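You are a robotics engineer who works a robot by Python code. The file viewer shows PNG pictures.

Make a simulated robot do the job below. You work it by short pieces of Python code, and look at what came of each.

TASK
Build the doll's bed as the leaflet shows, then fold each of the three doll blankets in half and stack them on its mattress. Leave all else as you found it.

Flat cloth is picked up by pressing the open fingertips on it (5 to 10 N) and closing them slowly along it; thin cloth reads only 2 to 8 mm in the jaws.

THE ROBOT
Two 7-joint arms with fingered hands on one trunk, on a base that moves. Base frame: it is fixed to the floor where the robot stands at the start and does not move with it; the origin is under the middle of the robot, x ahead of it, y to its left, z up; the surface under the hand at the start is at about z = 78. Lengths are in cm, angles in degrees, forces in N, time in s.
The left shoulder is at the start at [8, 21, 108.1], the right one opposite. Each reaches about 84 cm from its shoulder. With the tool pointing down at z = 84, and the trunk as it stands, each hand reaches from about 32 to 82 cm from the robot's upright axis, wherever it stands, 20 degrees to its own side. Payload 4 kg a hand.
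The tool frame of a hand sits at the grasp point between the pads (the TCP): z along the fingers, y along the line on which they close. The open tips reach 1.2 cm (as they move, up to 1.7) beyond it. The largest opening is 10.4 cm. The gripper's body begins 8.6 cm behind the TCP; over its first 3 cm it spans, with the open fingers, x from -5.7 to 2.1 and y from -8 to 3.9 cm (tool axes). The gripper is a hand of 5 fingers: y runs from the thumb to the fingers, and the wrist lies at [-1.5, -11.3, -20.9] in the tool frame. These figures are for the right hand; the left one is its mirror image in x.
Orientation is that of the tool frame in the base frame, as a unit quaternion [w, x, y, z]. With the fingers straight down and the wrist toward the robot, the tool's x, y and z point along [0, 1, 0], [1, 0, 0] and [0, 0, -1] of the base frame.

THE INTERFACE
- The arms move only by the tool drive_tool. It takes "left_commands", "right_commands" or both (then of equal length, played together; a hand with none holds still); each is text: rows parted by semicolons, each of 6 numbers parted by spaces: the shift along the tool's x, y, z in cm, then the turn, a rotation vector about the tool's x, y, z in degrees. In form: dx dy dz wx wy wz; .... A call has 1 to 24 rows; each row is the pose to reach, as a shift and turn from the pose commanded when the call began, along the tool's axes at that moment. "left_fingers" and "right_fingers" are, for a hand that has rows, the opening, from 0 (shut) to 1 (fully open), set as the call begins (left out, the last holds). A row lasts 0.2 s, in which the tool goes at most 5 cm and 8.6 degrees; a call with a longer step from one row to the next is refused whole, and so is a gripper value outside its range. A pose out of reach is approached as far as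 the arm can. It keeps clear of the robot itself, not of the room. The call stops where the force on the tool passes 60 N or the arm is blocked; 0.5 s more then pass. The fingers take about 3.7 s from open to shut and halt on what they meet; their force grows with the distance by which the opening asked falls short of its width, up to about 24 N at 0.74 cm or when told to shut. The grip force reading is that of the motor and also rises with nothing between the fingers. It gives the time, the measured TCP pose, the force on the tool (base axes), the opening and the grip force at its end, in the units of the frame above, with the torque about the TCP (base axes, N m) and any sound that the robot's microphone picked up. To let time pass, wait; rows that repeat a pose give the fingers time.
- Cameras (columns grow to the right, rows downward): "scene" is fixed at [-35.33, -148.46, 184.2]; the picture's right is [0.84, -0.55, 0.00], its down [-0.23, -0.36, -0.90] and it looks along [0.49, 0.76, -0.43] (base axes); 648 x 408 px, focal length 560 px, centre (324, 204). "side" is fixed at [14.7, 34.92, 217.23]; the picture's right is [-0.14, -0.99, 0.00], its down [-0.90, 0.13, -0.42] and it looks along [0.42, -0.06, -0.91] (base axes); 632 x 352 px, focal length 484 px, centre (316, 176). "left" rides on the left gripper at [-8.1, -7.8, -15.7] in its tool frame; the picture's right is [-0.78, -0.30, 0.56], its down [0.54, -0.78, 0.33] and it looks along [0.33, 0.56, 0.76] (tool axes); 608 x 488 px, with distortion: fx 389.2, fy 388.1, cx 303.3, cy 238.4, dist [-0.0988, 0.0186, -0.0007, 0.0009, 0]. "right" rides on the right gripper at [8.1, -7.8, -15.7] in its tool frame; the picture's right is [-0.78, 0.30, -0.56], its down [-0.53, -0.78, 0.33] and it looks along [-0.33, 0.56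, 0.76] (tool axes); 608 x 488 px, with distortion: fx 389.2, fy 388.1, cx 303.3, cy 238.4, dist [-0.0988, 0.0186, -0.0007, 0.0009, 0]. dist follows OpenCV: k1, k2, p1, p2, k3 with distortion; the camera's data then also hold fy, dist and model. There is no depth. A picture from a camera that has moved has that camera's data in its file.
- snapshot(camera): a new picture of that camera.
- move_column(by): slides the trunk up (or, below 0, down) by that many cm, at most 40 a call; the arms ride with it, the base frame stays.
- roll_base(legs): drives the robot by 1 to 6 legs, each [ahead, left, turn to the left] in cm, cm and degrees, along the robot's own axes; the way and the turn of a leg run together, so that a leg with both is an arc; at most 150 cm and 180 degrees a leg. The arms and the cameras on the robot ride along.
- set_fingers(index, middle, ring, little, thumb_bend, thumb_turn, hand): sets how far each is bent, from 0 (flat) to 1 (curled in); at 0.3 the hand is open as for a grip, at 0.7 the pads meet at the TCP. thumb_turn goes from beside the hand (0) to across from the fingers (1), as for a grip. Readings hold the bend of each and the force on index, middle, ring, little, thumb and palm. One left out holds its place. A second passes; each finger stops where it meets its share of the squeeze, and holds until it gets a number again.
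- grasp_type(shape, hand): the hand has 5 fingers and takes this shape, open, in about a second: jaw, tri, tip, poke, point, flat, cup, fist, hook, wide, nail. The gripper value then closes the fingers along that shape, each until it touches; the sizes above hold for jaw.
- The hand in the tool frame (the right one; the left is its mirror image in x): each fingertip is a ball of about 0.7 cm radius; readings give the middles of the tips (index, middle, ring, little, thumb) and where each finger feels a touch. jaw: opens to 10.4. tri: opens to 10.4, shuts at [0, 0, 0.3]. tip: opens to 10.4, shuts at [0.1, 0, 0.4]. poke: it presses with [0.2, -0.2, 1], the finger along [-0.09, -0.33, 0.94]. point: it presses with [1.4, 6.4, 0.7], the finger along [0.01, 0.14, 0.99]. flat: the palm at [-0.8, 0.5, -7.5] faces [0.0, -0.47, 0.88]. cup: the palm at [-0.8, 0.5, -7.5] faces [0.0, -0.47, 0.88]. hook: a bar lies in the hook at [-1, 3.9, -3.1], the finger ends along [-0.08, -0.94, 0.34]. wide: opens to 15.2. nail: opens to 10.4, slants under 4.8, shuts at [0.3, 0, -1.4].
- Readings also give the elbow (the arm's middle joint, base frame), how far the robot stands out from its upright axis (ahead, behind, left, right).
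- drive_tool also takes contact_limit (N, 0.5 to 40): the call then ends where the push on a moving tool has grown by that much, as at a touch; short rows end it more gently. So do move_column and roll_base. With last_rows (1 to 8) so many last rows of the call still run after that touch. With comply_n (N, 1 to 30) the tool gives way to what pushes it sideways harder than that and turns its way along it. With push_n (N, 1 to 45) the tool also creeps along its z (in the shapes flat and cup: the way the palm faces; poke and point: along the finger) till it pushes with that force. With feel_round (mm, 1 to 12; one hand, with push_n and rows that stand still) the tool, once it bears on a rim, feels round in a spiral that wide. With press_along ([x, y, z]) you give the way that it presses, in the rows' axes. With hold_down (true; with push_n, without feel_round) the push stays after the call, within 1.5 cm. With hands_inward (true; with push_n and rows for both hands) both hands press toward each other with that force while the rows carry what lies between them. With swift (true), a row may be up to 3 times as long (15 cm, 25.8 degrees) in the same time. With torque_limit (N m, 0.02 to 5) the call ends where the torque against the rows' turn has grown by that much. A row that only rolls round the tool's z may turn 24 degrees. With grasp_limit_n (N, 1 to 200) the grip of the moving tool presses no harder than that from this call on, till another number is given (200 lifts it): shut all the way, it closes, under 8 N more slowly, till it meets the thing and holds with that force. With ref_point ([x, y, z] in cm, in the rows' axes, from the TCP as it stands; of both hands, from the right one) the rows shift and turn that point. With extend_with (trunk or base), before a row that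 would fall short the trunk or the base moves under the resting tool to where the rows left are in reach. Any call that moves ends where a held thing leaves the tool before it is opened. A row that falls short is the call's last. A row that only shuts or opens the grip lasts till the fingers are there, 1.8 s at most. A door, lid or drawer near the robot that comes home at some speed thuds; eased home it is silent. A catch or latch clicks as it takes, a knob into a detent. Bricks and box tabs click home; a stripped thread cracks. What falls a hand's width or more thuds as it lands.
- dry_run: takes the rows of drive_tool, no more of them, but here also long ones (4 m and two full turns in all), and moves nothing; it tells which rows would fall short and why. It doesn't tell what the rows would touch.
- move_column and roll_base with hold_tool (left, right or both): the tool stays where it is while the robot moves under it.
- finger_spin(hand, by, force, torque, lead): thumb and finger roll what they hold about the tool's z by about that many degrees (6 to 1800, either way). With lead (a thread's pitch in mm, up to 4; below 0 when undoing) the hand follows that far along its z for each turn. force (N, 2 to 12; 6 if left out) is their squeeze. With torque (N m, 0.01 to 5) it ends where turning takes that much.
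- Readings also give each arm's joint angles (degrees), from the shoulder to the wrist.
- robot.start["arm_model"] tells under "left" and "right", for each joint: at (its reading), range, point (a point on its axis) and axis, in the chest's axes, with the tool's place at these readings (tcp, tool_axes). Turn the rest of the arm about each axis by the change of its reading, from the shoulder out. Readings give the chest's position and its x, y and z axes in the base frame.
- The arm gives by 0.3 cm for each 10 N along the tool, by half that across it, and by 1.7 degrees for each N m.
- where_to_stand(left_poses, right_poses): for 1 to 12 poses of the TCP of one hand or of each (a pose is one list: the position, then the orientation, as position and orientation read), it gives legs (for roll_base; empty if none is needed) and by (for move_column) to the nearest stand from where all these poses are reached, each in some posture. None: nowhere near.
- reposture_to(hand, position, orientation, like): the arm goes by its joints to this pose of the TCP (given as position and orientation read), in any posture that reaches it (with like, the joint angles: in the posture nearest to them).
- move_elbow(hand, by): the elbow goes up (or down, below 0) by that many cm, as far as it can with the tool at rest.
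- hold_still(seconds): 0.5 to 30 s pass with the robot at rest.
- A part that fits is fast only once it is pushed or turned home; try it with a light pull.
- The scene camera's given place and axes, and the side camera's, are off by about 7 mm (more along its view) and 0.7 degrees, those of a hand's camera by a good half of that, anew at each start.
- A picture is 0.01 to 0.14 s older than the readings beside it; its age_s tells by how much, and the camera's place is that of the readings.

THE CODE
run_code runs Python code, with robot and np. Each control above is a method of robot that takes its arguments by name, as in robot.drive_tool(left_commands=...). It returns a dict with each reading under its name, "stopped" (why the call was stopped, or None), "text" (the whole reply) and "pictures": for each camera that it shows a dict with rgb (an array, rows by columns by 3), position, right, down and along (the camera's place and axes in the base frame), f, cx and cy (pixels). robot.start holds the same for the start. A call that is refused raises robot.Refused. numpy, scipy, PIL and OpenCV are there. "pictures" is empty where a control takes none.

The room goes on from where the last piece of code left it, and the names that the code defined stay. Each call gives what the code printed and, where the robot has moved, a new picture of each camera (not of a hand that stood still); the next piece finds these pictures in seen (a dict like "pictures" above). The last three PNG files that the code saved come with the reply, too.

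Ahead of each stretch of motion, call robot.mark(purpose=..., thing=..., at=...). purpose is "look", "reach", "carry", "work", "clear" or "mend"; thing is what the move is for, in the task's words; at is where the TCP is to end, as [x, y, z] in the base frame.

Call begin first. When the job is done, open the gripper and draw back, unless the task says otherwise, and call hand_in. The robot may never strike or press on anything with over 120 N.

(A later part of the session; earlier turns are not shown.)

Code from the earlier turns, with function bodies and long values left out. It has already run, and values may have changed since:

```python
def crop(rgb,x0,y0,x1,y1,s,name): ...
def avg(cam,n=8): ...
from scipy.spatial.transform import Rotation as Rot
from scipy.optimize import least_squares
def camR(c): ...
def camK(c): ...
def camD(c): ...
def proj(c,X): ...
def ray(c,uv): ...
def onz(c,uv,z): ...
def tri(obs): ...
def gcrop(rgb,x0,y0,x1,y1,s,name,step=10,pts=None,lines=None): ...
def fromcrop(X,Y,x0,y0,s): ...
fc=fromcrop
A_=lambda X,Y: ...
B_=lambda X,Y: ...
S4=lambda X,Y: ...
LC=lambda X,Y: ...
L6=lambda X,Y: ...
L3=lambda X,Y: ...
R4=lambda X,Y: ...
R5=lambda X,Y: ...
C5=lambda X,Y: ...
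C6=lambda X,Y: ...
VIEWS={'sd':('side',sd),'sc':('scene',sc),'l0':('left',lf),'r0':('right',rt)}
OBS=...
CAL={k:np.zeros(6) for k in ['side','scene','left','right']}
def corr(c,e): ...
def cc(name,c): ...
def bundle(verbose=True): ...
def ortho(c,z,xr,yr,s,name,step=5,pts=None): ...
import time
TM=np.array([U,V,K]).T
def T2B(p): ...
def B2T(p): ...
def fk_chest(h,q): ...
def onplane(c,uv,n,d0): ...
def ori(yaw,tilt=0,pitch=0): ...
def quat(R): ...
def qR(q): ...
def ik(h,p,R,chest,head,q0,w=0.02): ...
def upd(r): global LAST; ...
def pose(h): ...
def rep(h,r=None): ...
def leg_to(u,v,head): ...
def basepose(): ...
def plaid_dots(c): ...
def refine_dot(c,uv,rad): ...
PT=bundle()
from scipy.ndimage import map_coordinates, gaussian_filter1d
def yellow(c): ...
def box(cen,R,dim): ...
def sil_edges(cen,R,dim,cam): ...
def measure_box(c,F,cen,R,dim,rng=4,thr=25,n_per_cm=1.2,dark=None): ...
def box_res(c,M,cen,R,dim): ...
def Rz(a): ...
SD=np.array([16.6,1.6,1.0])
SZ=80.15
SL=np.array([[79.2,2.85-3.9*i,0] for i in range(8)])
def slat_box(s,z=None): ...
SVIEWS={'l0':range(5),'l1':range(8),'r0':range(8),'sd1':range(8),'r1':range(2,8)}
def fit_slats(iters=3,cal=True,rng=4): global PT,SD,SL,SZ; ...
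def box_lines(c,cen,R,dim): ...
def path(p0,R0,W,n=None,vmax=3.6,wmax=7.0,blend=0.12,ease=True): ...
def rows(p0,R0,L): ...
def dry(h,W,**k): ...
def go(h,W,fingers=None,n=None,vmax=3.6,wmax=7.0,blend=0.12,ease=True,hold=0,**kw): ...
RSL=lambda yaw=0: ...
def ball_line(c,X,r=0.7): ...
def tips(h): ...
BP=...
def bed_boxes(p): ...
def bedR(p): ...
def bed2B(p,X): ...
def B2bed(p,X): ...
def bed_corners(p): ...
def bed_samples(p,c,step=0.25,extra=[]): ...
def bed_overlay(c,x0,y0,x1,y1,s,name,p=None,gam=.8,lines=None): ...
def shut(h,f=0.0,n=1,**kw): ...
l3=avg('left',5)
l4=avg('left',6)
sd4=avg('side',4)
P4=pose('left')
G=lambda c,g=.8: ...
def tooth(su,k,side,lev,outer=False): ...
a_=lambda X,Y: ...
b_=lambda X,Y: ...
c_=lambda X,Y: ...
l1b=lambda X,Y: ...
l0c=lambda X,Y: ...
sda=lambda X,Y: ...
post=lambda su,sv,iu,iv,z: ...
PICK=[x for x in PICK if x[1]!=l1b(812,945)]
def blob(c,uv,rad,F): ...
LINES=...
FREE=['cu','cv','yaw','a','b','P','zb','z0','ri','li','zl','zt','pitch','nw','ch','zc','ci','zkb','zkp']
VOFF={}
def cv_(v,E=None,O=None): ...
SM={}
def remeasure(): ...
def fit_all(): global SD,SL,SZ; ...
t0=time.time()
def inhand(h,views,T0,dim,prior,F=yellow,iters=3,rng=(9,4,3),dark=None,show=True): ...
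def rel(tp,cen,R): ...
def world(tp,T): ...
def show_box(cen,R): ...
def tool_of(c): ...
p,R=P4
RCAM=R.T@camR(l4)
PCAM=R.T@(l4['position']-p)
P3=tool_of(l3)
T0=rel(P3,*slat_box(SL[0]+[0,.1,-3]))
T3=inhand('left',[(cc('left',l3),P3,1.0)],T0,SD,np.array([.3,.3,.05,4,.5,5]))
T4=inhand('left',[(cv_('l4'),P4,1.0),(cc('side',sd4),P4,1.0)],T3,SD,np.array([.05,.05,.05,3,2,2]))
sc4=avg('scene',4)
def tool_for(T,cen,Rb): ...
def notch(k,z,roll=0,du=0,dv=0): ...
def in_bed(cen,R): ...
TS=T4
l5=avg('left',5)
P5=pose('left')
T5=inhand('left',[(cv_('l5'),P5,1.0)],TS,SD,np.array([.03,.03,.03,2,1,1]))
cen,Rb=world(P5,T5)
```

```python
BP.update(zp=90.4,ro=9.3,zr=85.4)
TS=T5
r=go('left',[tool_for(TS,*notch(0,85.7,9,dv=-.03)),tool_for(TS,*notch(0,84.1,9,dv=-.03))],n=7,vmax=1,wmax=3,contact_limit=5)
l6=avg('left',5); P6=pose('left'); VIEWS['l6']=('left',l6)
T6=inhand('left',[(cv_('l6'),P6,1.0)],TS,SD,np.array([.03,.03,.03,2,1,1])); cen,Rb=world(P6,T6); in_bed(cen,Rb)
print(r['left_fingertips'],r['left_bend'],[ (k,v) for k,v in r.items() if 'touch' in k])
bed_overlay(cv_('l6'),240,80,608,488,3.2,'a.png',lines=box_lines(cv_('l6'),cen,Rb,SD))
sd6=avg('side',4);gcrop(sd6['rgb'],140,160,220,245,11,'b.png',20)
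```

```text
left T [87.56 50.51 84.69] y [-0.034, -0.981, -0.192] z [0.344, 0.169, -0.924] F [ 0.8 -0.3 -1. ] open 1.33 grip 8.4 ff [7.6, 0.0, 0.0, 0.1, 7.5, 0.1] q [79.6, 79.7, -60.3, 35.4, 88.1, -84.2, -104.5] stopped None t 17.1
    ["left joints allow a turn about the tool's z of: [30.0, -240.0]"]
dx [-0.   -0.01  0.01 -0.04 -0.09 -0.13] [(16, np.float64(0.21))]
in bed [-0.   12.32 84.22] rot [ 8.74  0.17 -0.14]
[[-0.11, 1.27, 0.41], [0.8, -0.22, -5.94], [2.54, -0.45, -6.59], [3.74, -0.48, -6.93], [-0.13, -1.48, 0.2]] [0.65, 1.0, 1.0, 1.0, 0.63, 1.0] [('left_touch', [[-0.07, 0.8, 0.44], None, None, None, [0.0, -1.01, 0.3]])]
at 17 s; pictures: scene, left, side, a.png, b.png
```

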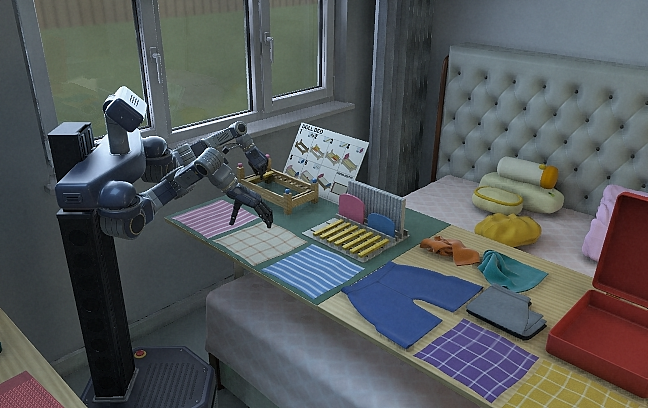

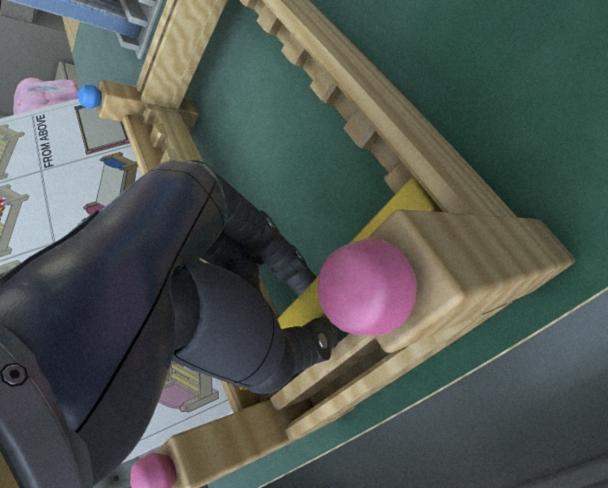

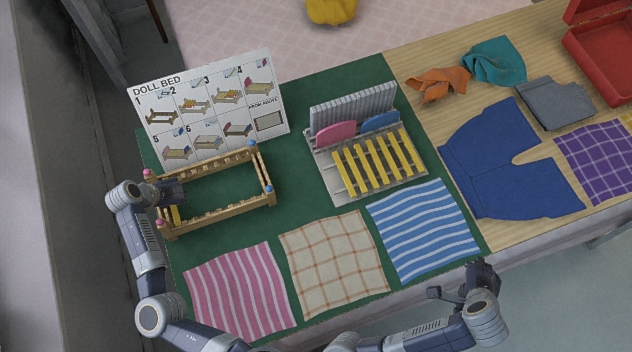

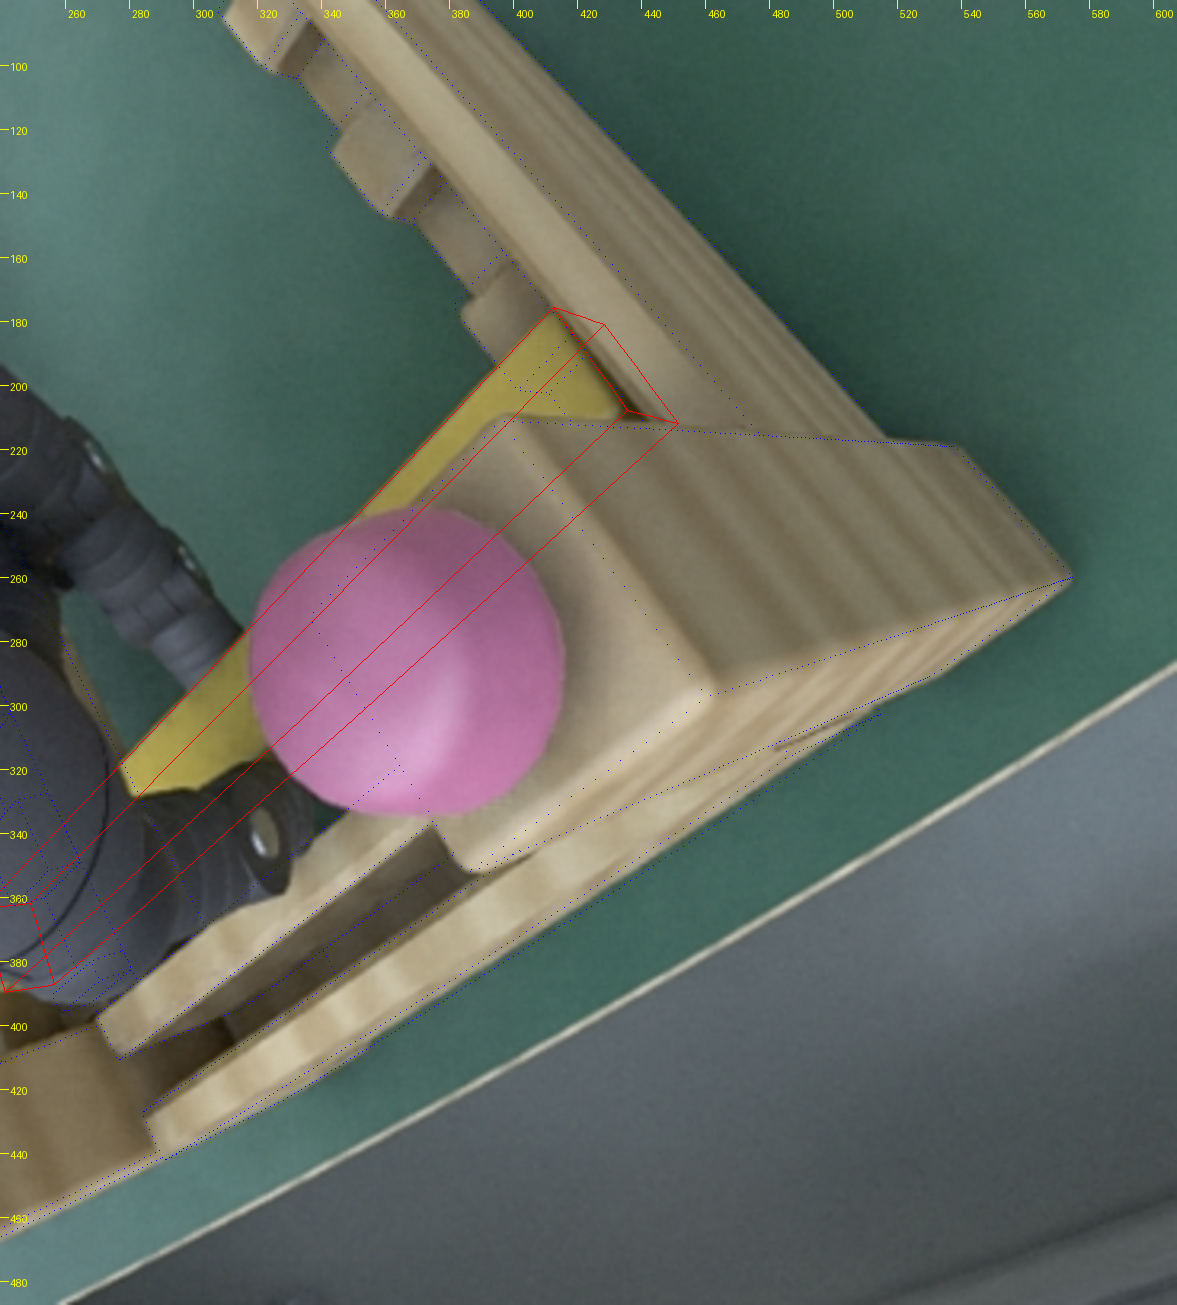

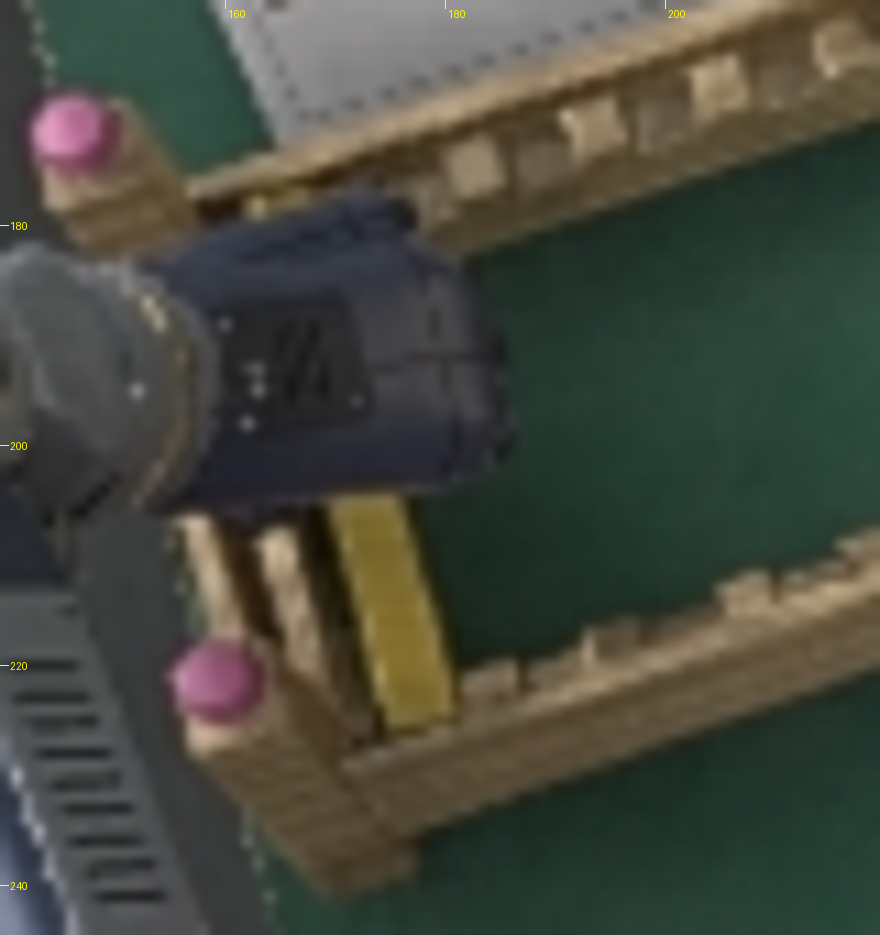

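```python
robot.mark(purpose='clear',thing='first slat',at=(pose('left')[0]+[0,0,8]).tolist())
r=upd(robot.set_fingers(index=0.55,hand='left')); rep('left'); print(r['left_fingertips'],r['left_bend'])
l7=avg('left',5); P7=pose('left')
cen,Rb=notch(0,83.55)
bed_overlay(cc('left',l7),240,120,520,420,4,'a.png',lines=box_lines(cc('left',l7),cen,Rb,SD))
sd7=avg('side',4);gcrop(sd7['rgb'],140,160,220,245,11,'b.png',20,lines=box_lines(cc('side',sd7),cen,Rb,SD))
```

```text
left T [87.55 50.53 84.72] y [-0.034, -0.981, -0.192] z [0.344, 0.169, -0.924] F [ 0.6  0.3 -0.2] open 2.15 grip 1.0 ff [0.0, 0.1, 0.0, 0.0, 1.5, 0.0] q [79.6, 79.7, -60.3, 35.4, 88.1, -84.2, -104.5] stopped None t 18.4
[[0.0, 1.96, 0.4], [0.8, -0.22, -5.94], [2.54, -0.45, -6.59], [3.74, -0.48, -6.93], [-0.07, -1.69, 0.22]] [0.59, 1.0, 1.0, 1.0, 0.63, 1.0]
at 18 s; pictures: scene, left, side, a.png, b.png
```

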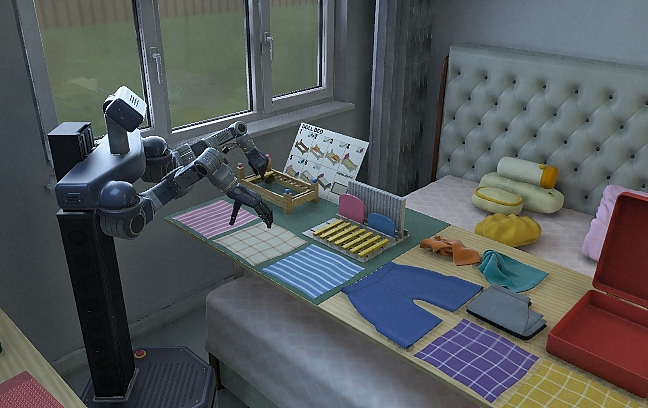

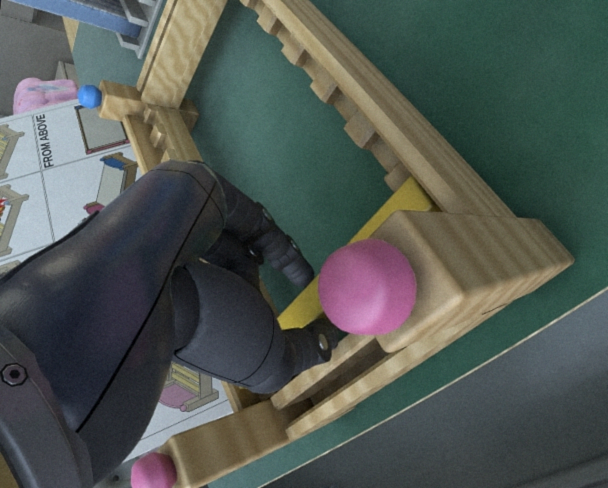

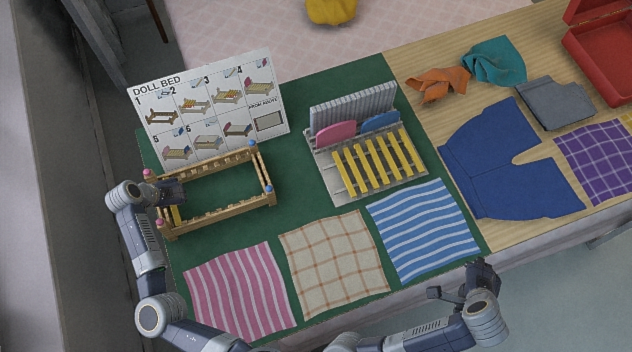

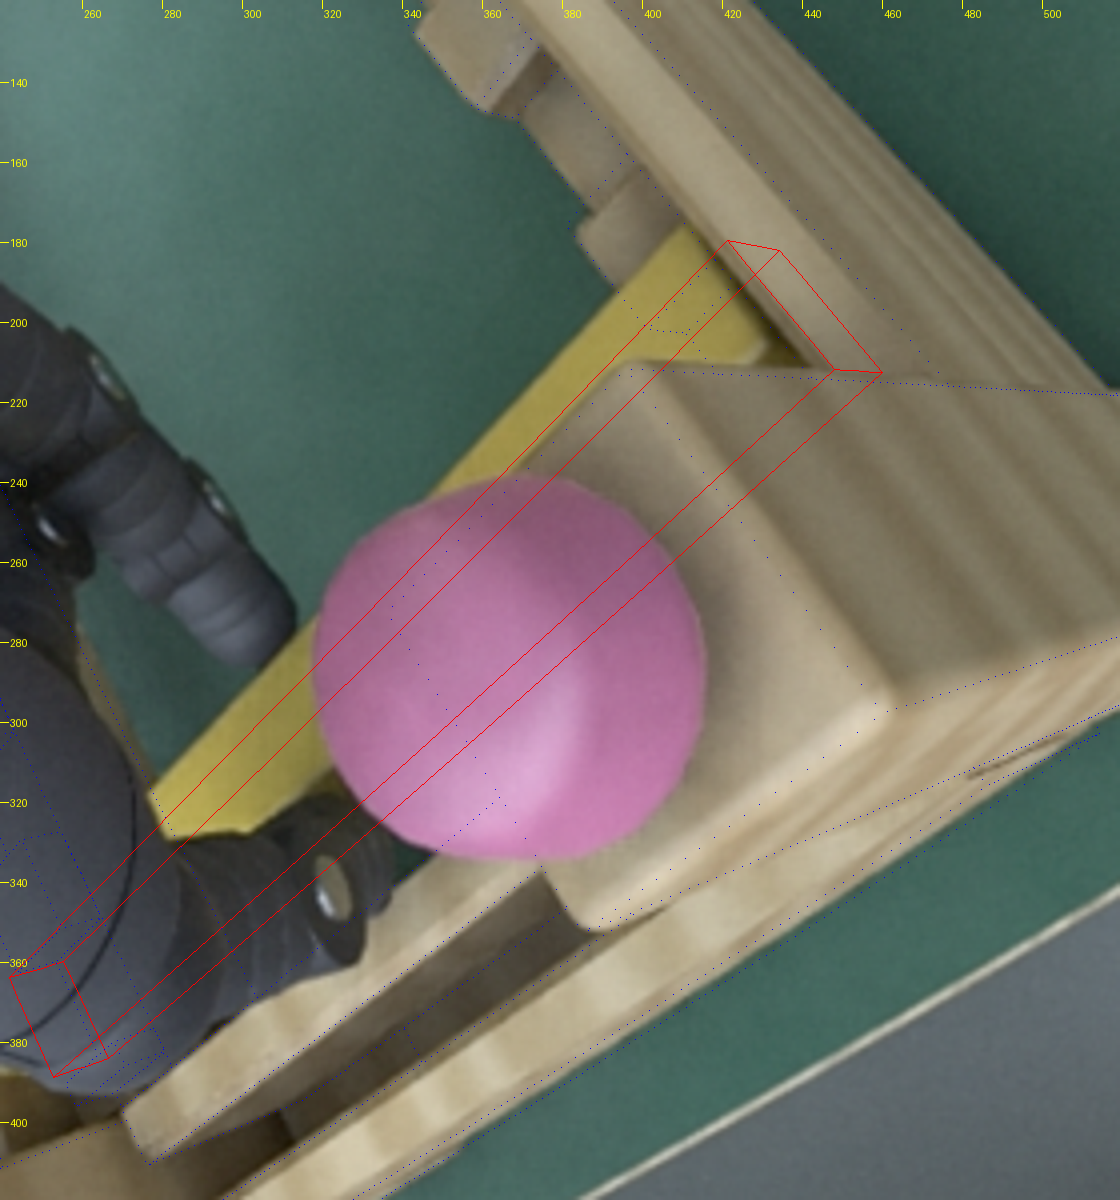

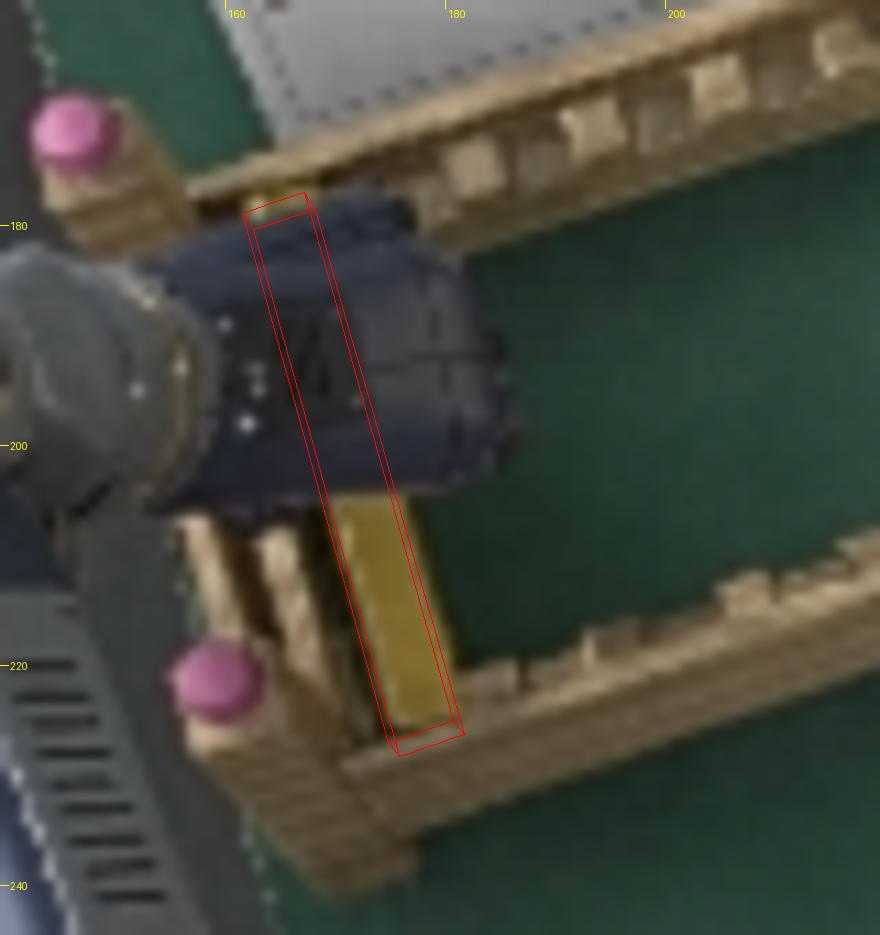

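```python
p,R=pose('left'); pt=B2T(p)
Lp=[(T2B(pt+[0,0.05,0.12]),R),(T2B(pt+[0,0.1,0.2]),R),(T2B(pt+[0,0.1,0.3]),R)]
Lp+=path(Lp[-1][0],R,[(T2B(pt+[0,0,3]),R),(T2B([87.2,47,92.5]),RSL(0))],n=5,ease=False)
def play(h,L,fingers=None,**kw):
    p0,R0=pose(h); a={h+'_commands':rows(p0,R0,L)}
    if fingers is not None: a[h+'_fingers']=float(fingers)
    r=upd(robot.drive_tool(**a,**kw)); rep(h)
    ex=[l for l in r['text'].split('\n') if not l.startswith(('left_','right_','clock','trunk travel','robot x','stands out','chest','left joints','right joints'))]
    if ex: print('   ',ex)
    return r
r=play('left',Lp,0.26)
l8=avg('left',5)
def seated(c,k,show=True):
    I=(np.zeros(3),np.eye(3)); T=inhand('left',[(c,I,1.0)],notch(k,83.55),SD,np.array([.15,.1,.3,5,1,.7]),show=show); in_bed(*T); return T
T=seated(cc('left',l8),0)
bed_overlay(cc('left',l8),240,200,608,488,3.5,'a.png',lines=box_lines(cc('left',l8),*notch(0,83.55),SD))
```

```text
left T [87.11 46.96 92.43] y [-0.001, -1.0, -0.004] z [0.349, 0.004, -0.937] F [ 0.9 -3.  -0.3] open 2.52 grip 0.1 ff [0.0, 0.0, 0.1, 0.1, 0.1, 0.1] q [80.5, 83.6, -54.6, 38.4, 95.4, -88.7, -96.3] stopped None t 20.4
dx [ 0.06  0.31  0.12  0.52  0.18 -0.18] [(65, np.float64(0.35))]
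in bed [ 0.06 12.71 83.67] rot [ 0.52  0.18 -0.18]
at 20 s; pictures: scene, left, side, a.png
```

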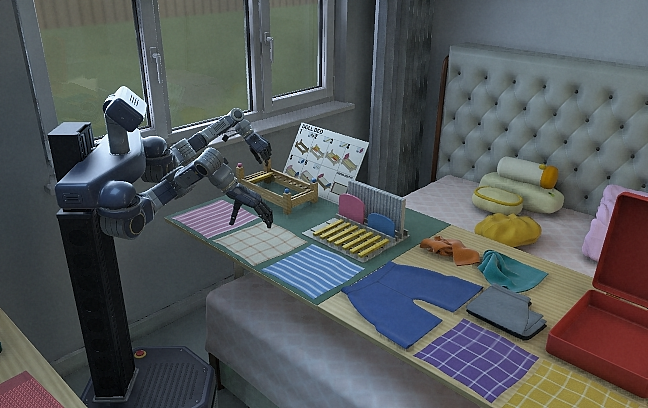

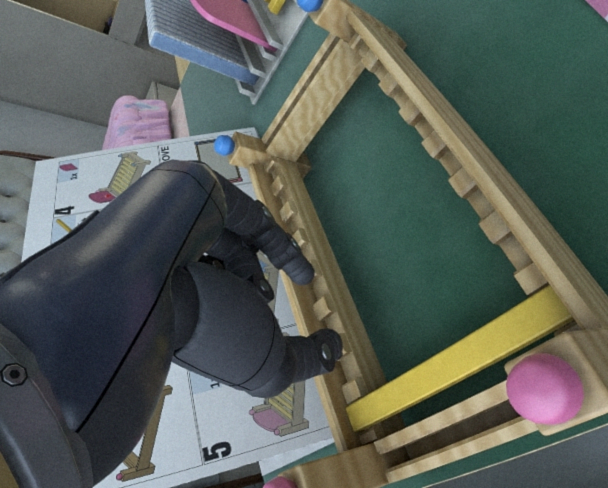

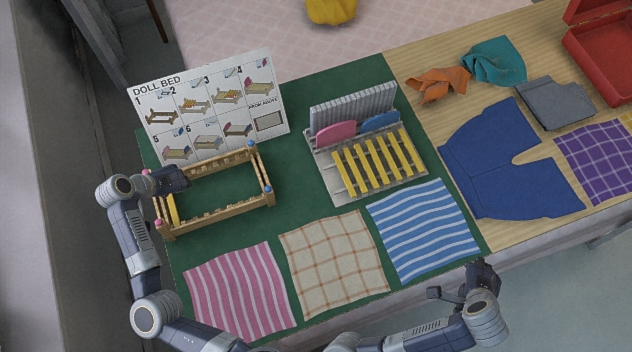

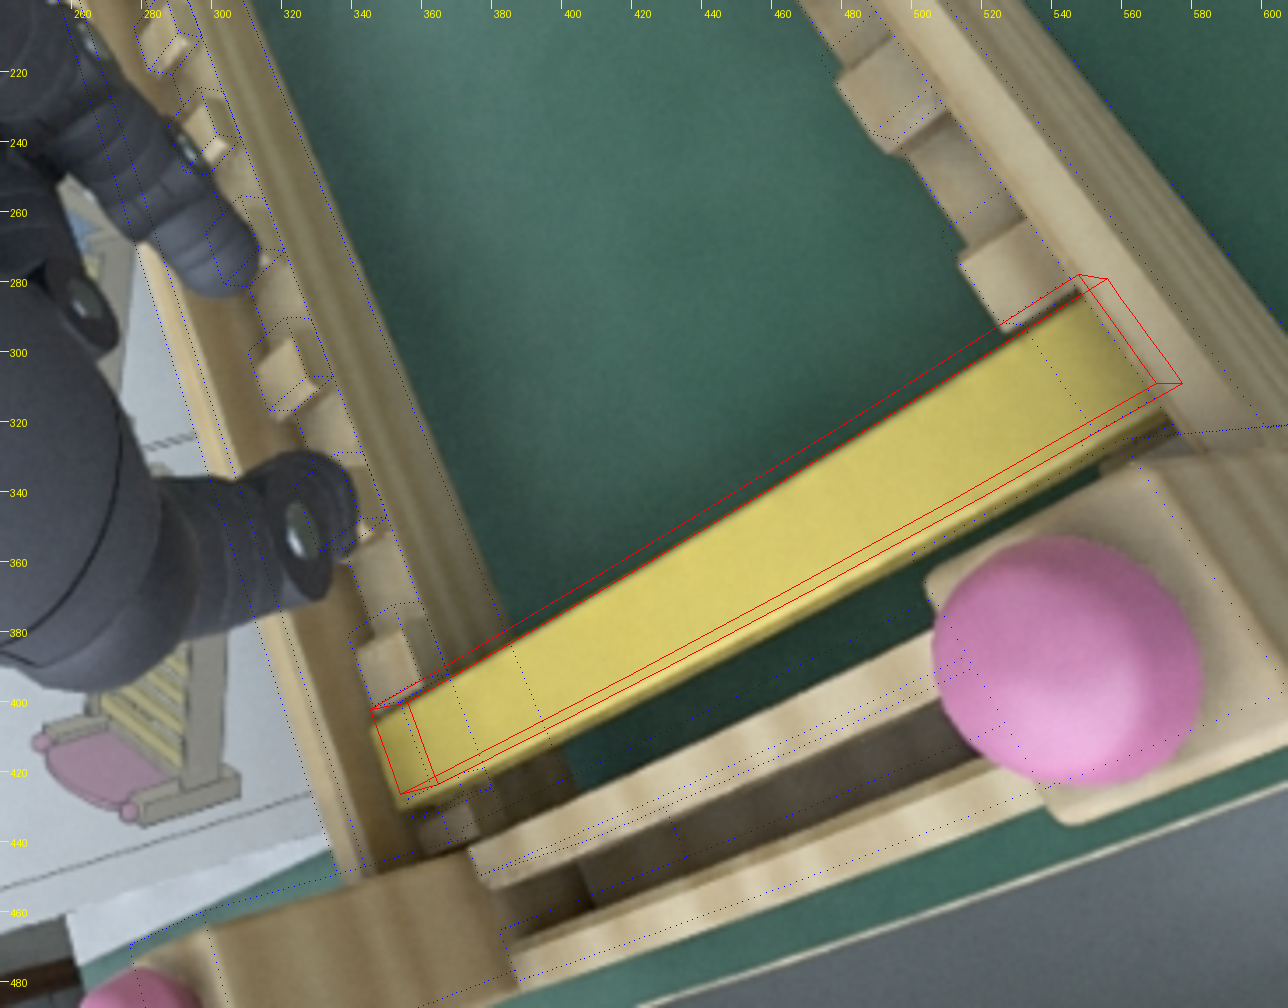

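```python
BP.update(zcb=80.8,co=1.4,zlb=80.4)
def bed_boxes(p):
    B=[]
    def add(u0,u1,v0,v1,z0,z1,t): B.append((np.array([min(u0,u1),min(v0,v1),z0]),np.array([max(u0,u1),max(v0,v1),z1]),t))
    a,b,P=p['a'],p['b'],p['P']
    for su in(-1,1):
        for sv in(-1,1):
            add(su*(a-P/2),su*(a+P/2),sv*(b-P/2),sv*(b+P/2),p['z0'],p['zp'] if sv>0 else p['zb'],'post')
        add(su*p['ri'],su*p['ro'],-(b-P/2),b-P/2,p['zlo'],p['zr'],'rail')
        add(su*p['li'],su*p['ri'],-(b-P/2),b-P/2,p['zlb'],p['zl'],'ledge')
        w=(p['pitch']-p['nw'])/2
        for k in range(-4,5):
            lo,hi=max(k*p['pitch']-w,-14.15),min(k*p['pitch']+w,14.15)
            add(su*p['li'],su*p['ri'],lo,hi,p['zl'],p['zt']-p['ch'],'tooth')
            add(su*p['li'],su*p['ri'],lo+p['ch'],hi-p['ch'],p['zt']-p['ch'],p['zt'],'tooth')
    for sv in(-1,1):
        add(-(a-P/2),a-P/2,sv*(b-p['cs']),sv*(b-p['ci']),p['zcb'],p['zc'],'cross')
        add(-(a-P/2),a-P/2,sv*(b+p['cs']),sv*(b+p['co']),p['zcb'],p['zc'],'cross')
    return B
def woodgreen(c):
    im=c['rgb'].astype(np.float32); return im[...,0]-im[...,1], im[...,2]-im[...,1], im
def bed_measure(c,p,rng,step=0.35):
    S,X=bed_samples(p,c,step); C=bed_corners(p); F,Fb,im=woodgreen(c); H,W=F.shape
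    D=np.array([C[k,j]-C[k,i] for k,i,j,t in S]); D/=np.linalg.norm(D,axis=1)[:,None]
    Xw=bed2B(p,X); Y=(Xw-c['position'])@camR(c); ok=(Y[:,2]>3)&(np.hypot(Y[:,0],Y[:,1])<1.2*Y[:,2])
    uv=proj(c,Xw); d=proj(c,bed2B(p,X+.01*D))-uv; d/=np.linalg.norm(d,axis=1)[:,None]+1e-9; n=np.c_[d[:,1],-d[:,0]]
    ok&=(uv[:,0]>6)&(uv[:,0]<W-6)&(uv[:,1]>6)&(uv[:,1]<H-6)
    cam=B2bed(p,c['position']); B=bed_boxes(p)
    def hit(px):
        dd=ray(c,px)@bedR(p); h=np.zeros(len(px),bool)
        for lo,hi,_ in B:
            t1=(lo-cam)/dd;t2=(hi-cam)/dd; h|=np.maximum(t1,t2).min(1)>np.minimum(t1,t2).max(1)
        return h
    h1,h2=hit(uv+.4*n),hit(uv-.4*n); ok&=h1!=h2; n[h1]*=-1
    out=[]; ss=np.arange(-rng-2,rng+2.01,.25)
    for m in np.where(ok)[0]:
        co=[uv[m,1]+ss*n[m,1],uv[m,0]+ss*n[m,0]]; pr=map_coordinates(F,co,order=1); R_=map_coordinates(im[...,0],co,order=1); pb=map_coordinates(Fb,co,order=1); G_=R_-pr
        g=-gaussian_filter1d(pr,2,order=1); g[:8]=0;g[-8:]=0;k=int(np.argmax(g))
        if k<=8 or k>=len(ss)-9: continue
        hi,lo=pr[k-8],pr[k+8]
        if not(hi>5 and lo<-12 and pb[k+8]<0 and -0.4*G_[k-8]<pb[k-8]<-8 and R_[k-8]>55): continue
        seg=pr[k-8:k+9];mid=(hi+lo)/2;kk=np.where((seg[:-1]>=mid)&(seg[1:]<mid))[0]
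        if not len(kk): continue
        kk=kk[0]; s=ss[k-8+kk]+.25*(seg[kk]-mid)/(seg[kk]-seg[kk+1]); out.append((S[m],uv[m]+s*n[m],n[m]))
    return out
def bed_res(c,M,p,C=None):
    if not M: return np.zeros(0)
    C=bed_corners(p) if C is None else C
    X=np.array([C[k,i]*(1-t)+C[k,j]*t for (k,i,j,t),_,_ in M]); return ((proj(c,bed2B(p,X))-np.array([m[1] for m in M]))*np.array([m[2] for m in M])).sum(1)
def bed_fit(cams,p,free=('cu','cv','yaw'),rngs=(8,3,2),sig=1.0):
    p=dict(p); x0=np.array([p[k] for k in free])
    for rg in rngs:
        M=[bed_measure(c,p,rg if c.get('dist') is not None else min(rg,2)) for c in cams]
        def f(x):
            q={**p,**dict(zip(free,x))}; C=bed_corners(q); return np.concatenate([bed_res(c,m,q,C)/.7 for c,m in zip(cams,M)]+[(x-x0)/sig])
        p.update(zip(free,least_squares(f,[p[k] for k in free],loss='soft_l1').x))
    print({k:round(float(p[k]),2) for k in free},[(len(m),round(float(np.median(abs(bed_res(c,m,p)))),2) if m else 0) for c,m in zip(cams,M)]); return p
BP=bed_fit([cv_('l4'),cv_('l5'),cv_('l6'),cv_('l1'),cv_('l0'),cv_('sd1')],BP,free=('ro','zlo','zlb','zcb','co','zr','zp','P'),sig=.3,rngs=(4,2))
for c in [cv_('l4'),cv_('l5'),cv_('l6'),cv_('l1'),cv_('sd1'),cc('left',l7),cc('left',l8)]: q=bed_fit([c],BP)
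bed_overlay(cc('left',l8),240,0,608,488,2.6,'a.png',p=q)
```

```text
{'ro': 9.16, 'zlo': 80.29, 'zlb': 80.51, 'zcb': 80.55, 'co': 1.32, 'zr': 85.26, 'zp': 90.31, 'P': 2.57} [(242, 0.44), (252, 0.29), (213, 0.32), (85, 0.21), (85, 0.15), (374, 0.52)]
{'cu': 87.56, 'cv': 38.6, 'yaw': -0.24} [(236, 0.33)]
{'cu': 87.55, 'cv': 38.59, 'yaw': -0.23} [(248, 0.29)]
{'cu': 87.56, 'cv': 38.57, 'yaw': -0.21} [(222, 0.23)]
{'cu': 87.52, 'cv': 38.57, 'yaw': -0.13} [(86, 0.18)]
{'cu': 87.38, 'cv': 38.45, 'yaw': -0.2} [(369, 0.31)]
{'cu': 87.55, 'cv': 38.56, 'yaw': -0.2} [(217, 0.21)]
{'cu': 87.58, 'cv': 38.89, 'yaw': -0.28} [(261, 0.31)]
at 20 s; pictures: a.png
```

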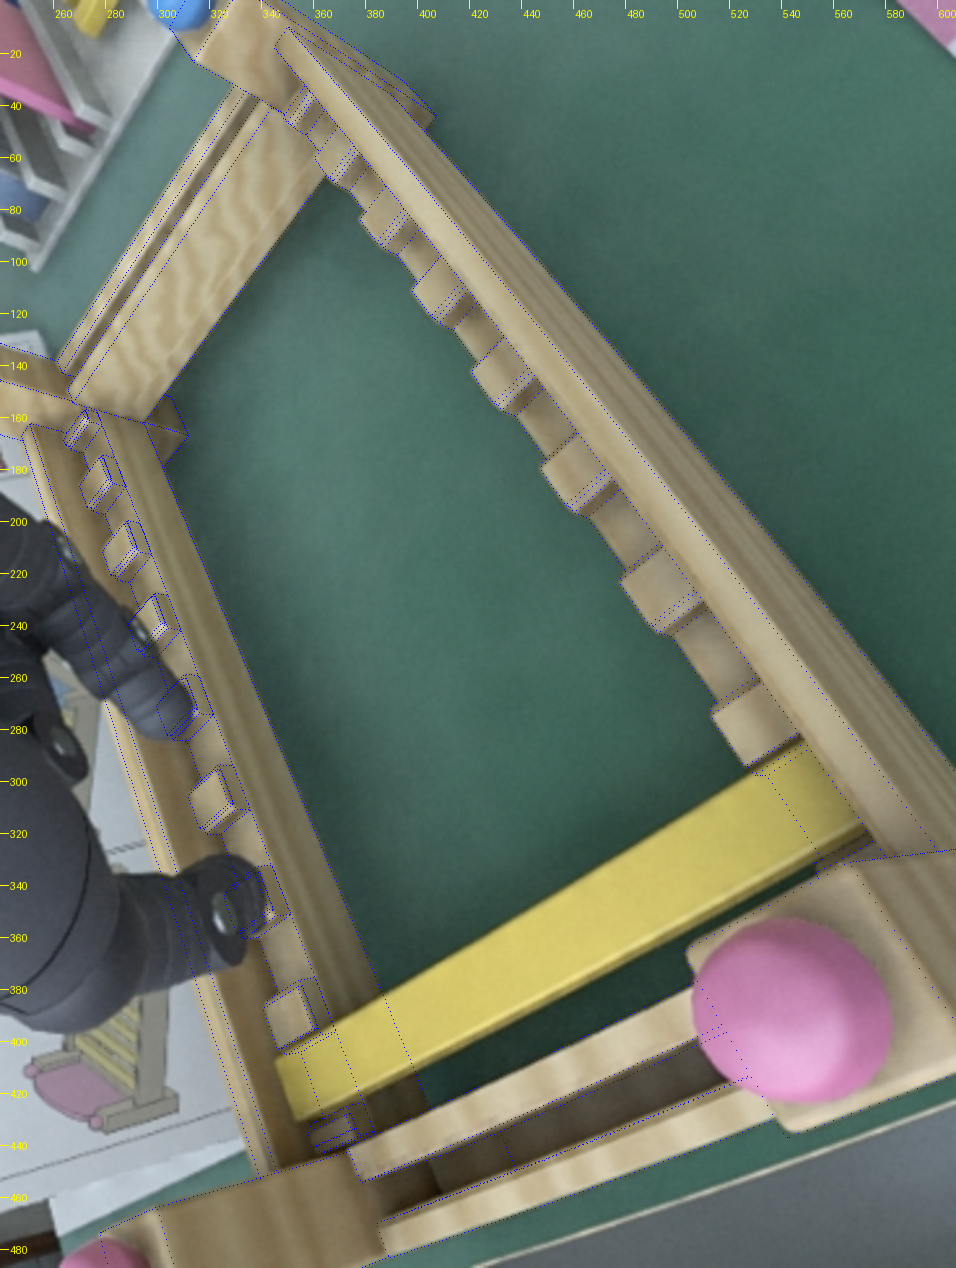

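```python
BP=q
NAMES=['first','second','third','fourth','fifth','sixth','seventh','eighth']
OPEN=0.22
def grasp_pose(i):
    s=SL[i]; return T2B([s[0]-.03,s[1]-.17,80.5]),RSL(s[2])
def reach_slat(i,pre=[]):
    g,R=grasp_pose(i); gt=B2T(g)
    robot.mark(purpose='reach',thing=NAMES[i]+' slat',at=g.tolist())
    W=pre+[(T2B([85,21,92.8]),R),(T2B([79.3,max(6,gt[1]+5),88.5]),R),(T2B(gt+[0,0,4.0]),R),(T2B(gt+[0,0,2.4]),R)]
    p0,R0=pose('left'); L=path(p0,R0,W,vmax=4.2,blend=.07)
    L=L[:-1]+[(T2B(gt+[0,0,d]),R) for d in (2.4,1.5,.7,.2,0)]
    print(len(L)); return play('left',L,OPEN)
def carry_slat(i,k,roll=0,hover=86.4):
    global TS,BP,PH,LH
    r=shut('left',0.0,1,grasp_limit_n=8)
    assert 1.1<r['left_opening']<1.9 and r['left_grip_force']>5
    c=avg('left',4); Pp=pose('left')
    TS=inhand('left',[(cc('left',c),Pp,1.0)],rel(Pp,*slat_box(SL[i]+[0,.05,-1])),SD,np.array([.3,.3,.05,4,.5,5]),rng=(12,5,3)); show_box(*world(Pp,TS))
    h=tool_for(TS,*notch(k,hover,roll)); ht=B2T(h[0]); pt=B2T(Pp[0])
    robot.mark(purpose='carry',thing=NAMES[i]+' slat',at=tool_for(TS,*notch(k,83.7,roll))[0].tolist())
    W=[(T2B(pt+[0,0,4]),Pp[1]),(T2B([79.2,max(6.5,pt[1]+5),89.5]),Pp[1]),(T2B([85,20,93.3]),h[1])]
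    W+=[(T2B([ht[0],max(ht[1]-3,min(ht[1],27.5)),92.0 if k>4 else 90.5]),h[1]),h]
    r=go('left',W,vmax=4.2,blend=.06)
    look_slat()
def look_slat(name='a.png'):
    global TS,BP,PH,LH
    LH=avg('left',5); PH=pose('left'); c=cc('left',LH)
    BP=bed_fit([c],BP)
    TS=inhand('left',[(c,PH,1.0)],TS,SD,np.array([.04,.04,.04,2,1,2]),rng=(12,5,3)); cen,Rb=world(PH,TS); in_bed(cen,Rb)
    bed_overlay(c,240,60,608,488,2.6,name,lines=box_lines(c,cen,Rb,SD))
reach_slat(1)
carry_slat(1,1)
```

```text
19
left T [79.21 -1.24 80.62] y [-0.0, -1.0, 0.001] z [0.343, -0.001, -0.939] F [-0.8 -1.9  0.4] open 2.29 grip 0.0 ff [0.3, 0.1, 0.0, 0.0, 0.0, 0.1] q [34.4, 73.0, -70.5, 48.7, 73.2, -52.0, -44.5] stopped None t 24.6
left T [79.23 -1.23 80.61] y [-0.0, -1.0, -0.001] z [0.343, 0.001, -0.939] F [-1.  -1.9  0. ] open 1.59 grip 8.4 ff [7.1, 0.0, 0.1, 0.0, 7.1, 0.0] q [34.4, 73.0, -70.5, 48.7, 73.2, -52.0, -44.5] stopped None t 25.7
   tips [-0.06, 1.52, 0.36] [-0.05, -1.34, 0.34]
dx [-0.07 -0.32 -0.    0.38 -0.05  1.99] [(43, np.float64(0.16))]
centre [79.08 -1.23 79.96] rot(u,v,z) [ 0.38 -0.05  0.69]
left T [87.96 47.78 86.82] y [-0.016, -1.0, 0.008] z [0.336, -0.013, -0.942] F [-0.  -0.9  0. ] open 1.51 grip 8.4 ff [7.2, 0.0, 0.0, 0.0, 7.0, 0.0] q [78.1, 80.1, -55.1, 30.7, 94.9, -86.6, -104.4] stopped None t 29.3
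    ["left joints allow a turn about the tool's z of: [20.0, -240.0]"]
{'cu': 87.55, 'cv': 38.9, 'yaw': -0.16} [(200, 0.3)]
dx [-0.01  0.03 -0.02  0.1  -0.11 -0.78] [(42, np.float64(0.17))]
in bed [ 0.22  8.91 86.15] rot [-0.02  0.25 -0.84]
at 29 s; pictures: scene, left, side, a.png
```

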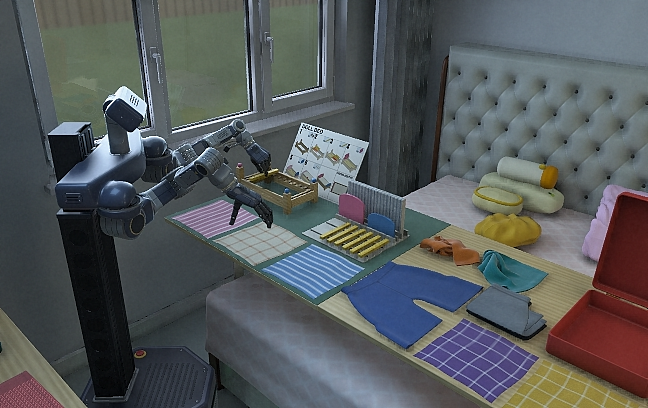

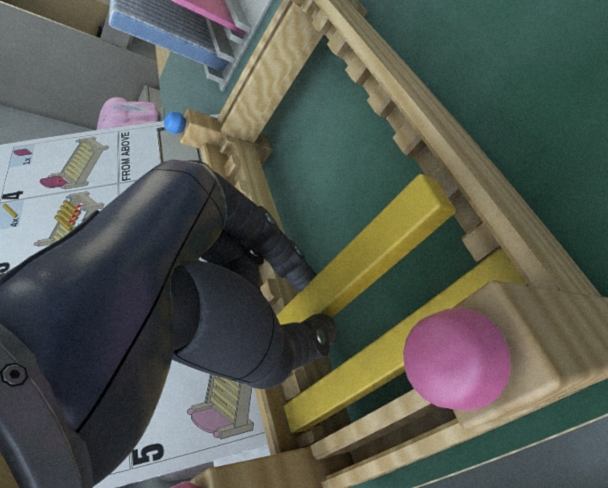

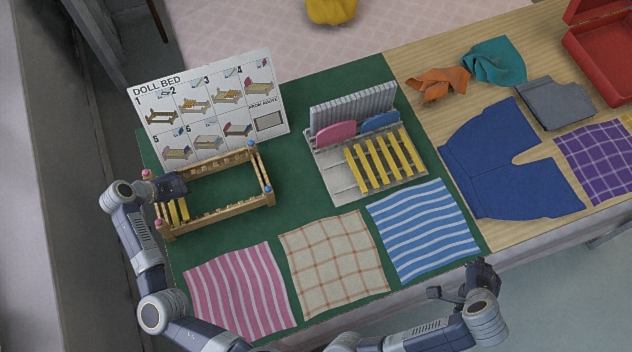

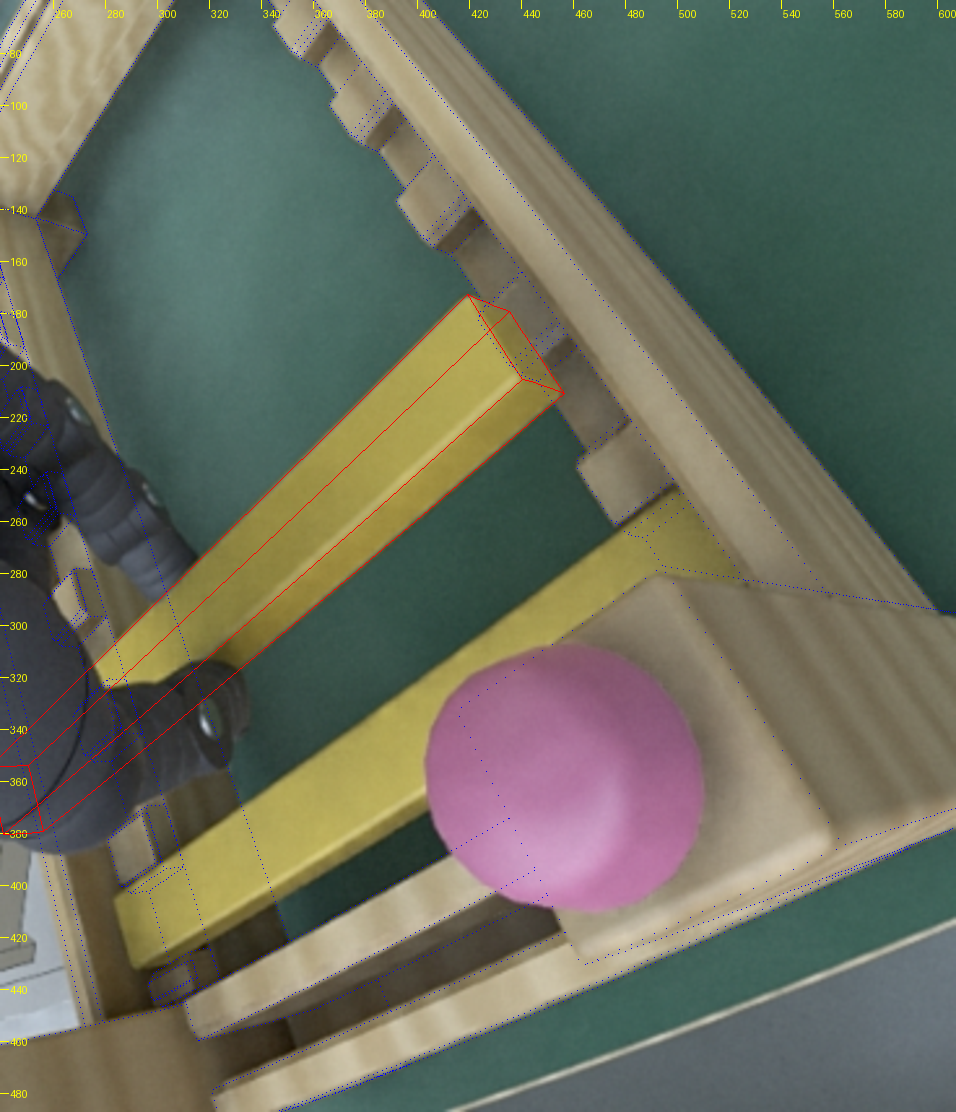

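```python
def lower_slat(k,z=83.68,roll=0,dv=0):
    r=go('left',[tool_for(TS,*notch(k,85.8,roll,dv=dv)),tool_for(TS,*notch(k,z,roll,dv=dv))],n=8,vmax=1,wmax=3,contact_limit=5)
    look_slat(); return r
r=lower_slat(1)
print(r['left_fingertips'],r['left_touch'],TS[0])
```

```text
left T [87.77 47.78 85.47] y [-0.008, -1.0, 0.008] z [0.346, -0.011, -0.938] F [-0.3 -0.4 -2.4] open 1.51 grip 8.3 ff [7.2, 0.0, 0.0, 0.0, 7.1, 0.0] q [79.2, 77.8, -55.0, 33.2, 94.0, -84.8, -104.2] stopped stopped in row 6 (left hand): the force on the tool changed by as much as was asked; the commanded pose now lies on the row's line, as far along as the tool got t 31.0
    ["left joints allow a turn about the tool's z of: [20.0, -240.0]", "stopped in row 6 (left hand): the force on the tool changed by as much as was asked; the commanded pose now lies on the row's line, as far along as the tool got"]
{'cu': 87.56, 'cv': 38.9, 'yaw': -0.19} [(182, 0.28)]
dx [ 0.02  0.01 -0.01 -0.05  0.16 -0.06] [(39, np.float64(0.15))]
in bed [ 0.04  8.91 84.79] rot [-0.1  -0.17 -0.4 ]
[[-0.06, 1.52, 0.36], [0.8, -0.16, -5.92], [2.43, -0.36, -6.63], [3.73, -0.45, -7.13], [-0.05, -1.34, 0.34]] [[-0.14, 1.07, 0.39], None, None, None, [-0.07, -0.79, 0.32]] [-0.37 -0.04  0.59]
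at 31 s; pictures: scene, left, side, a.png
```

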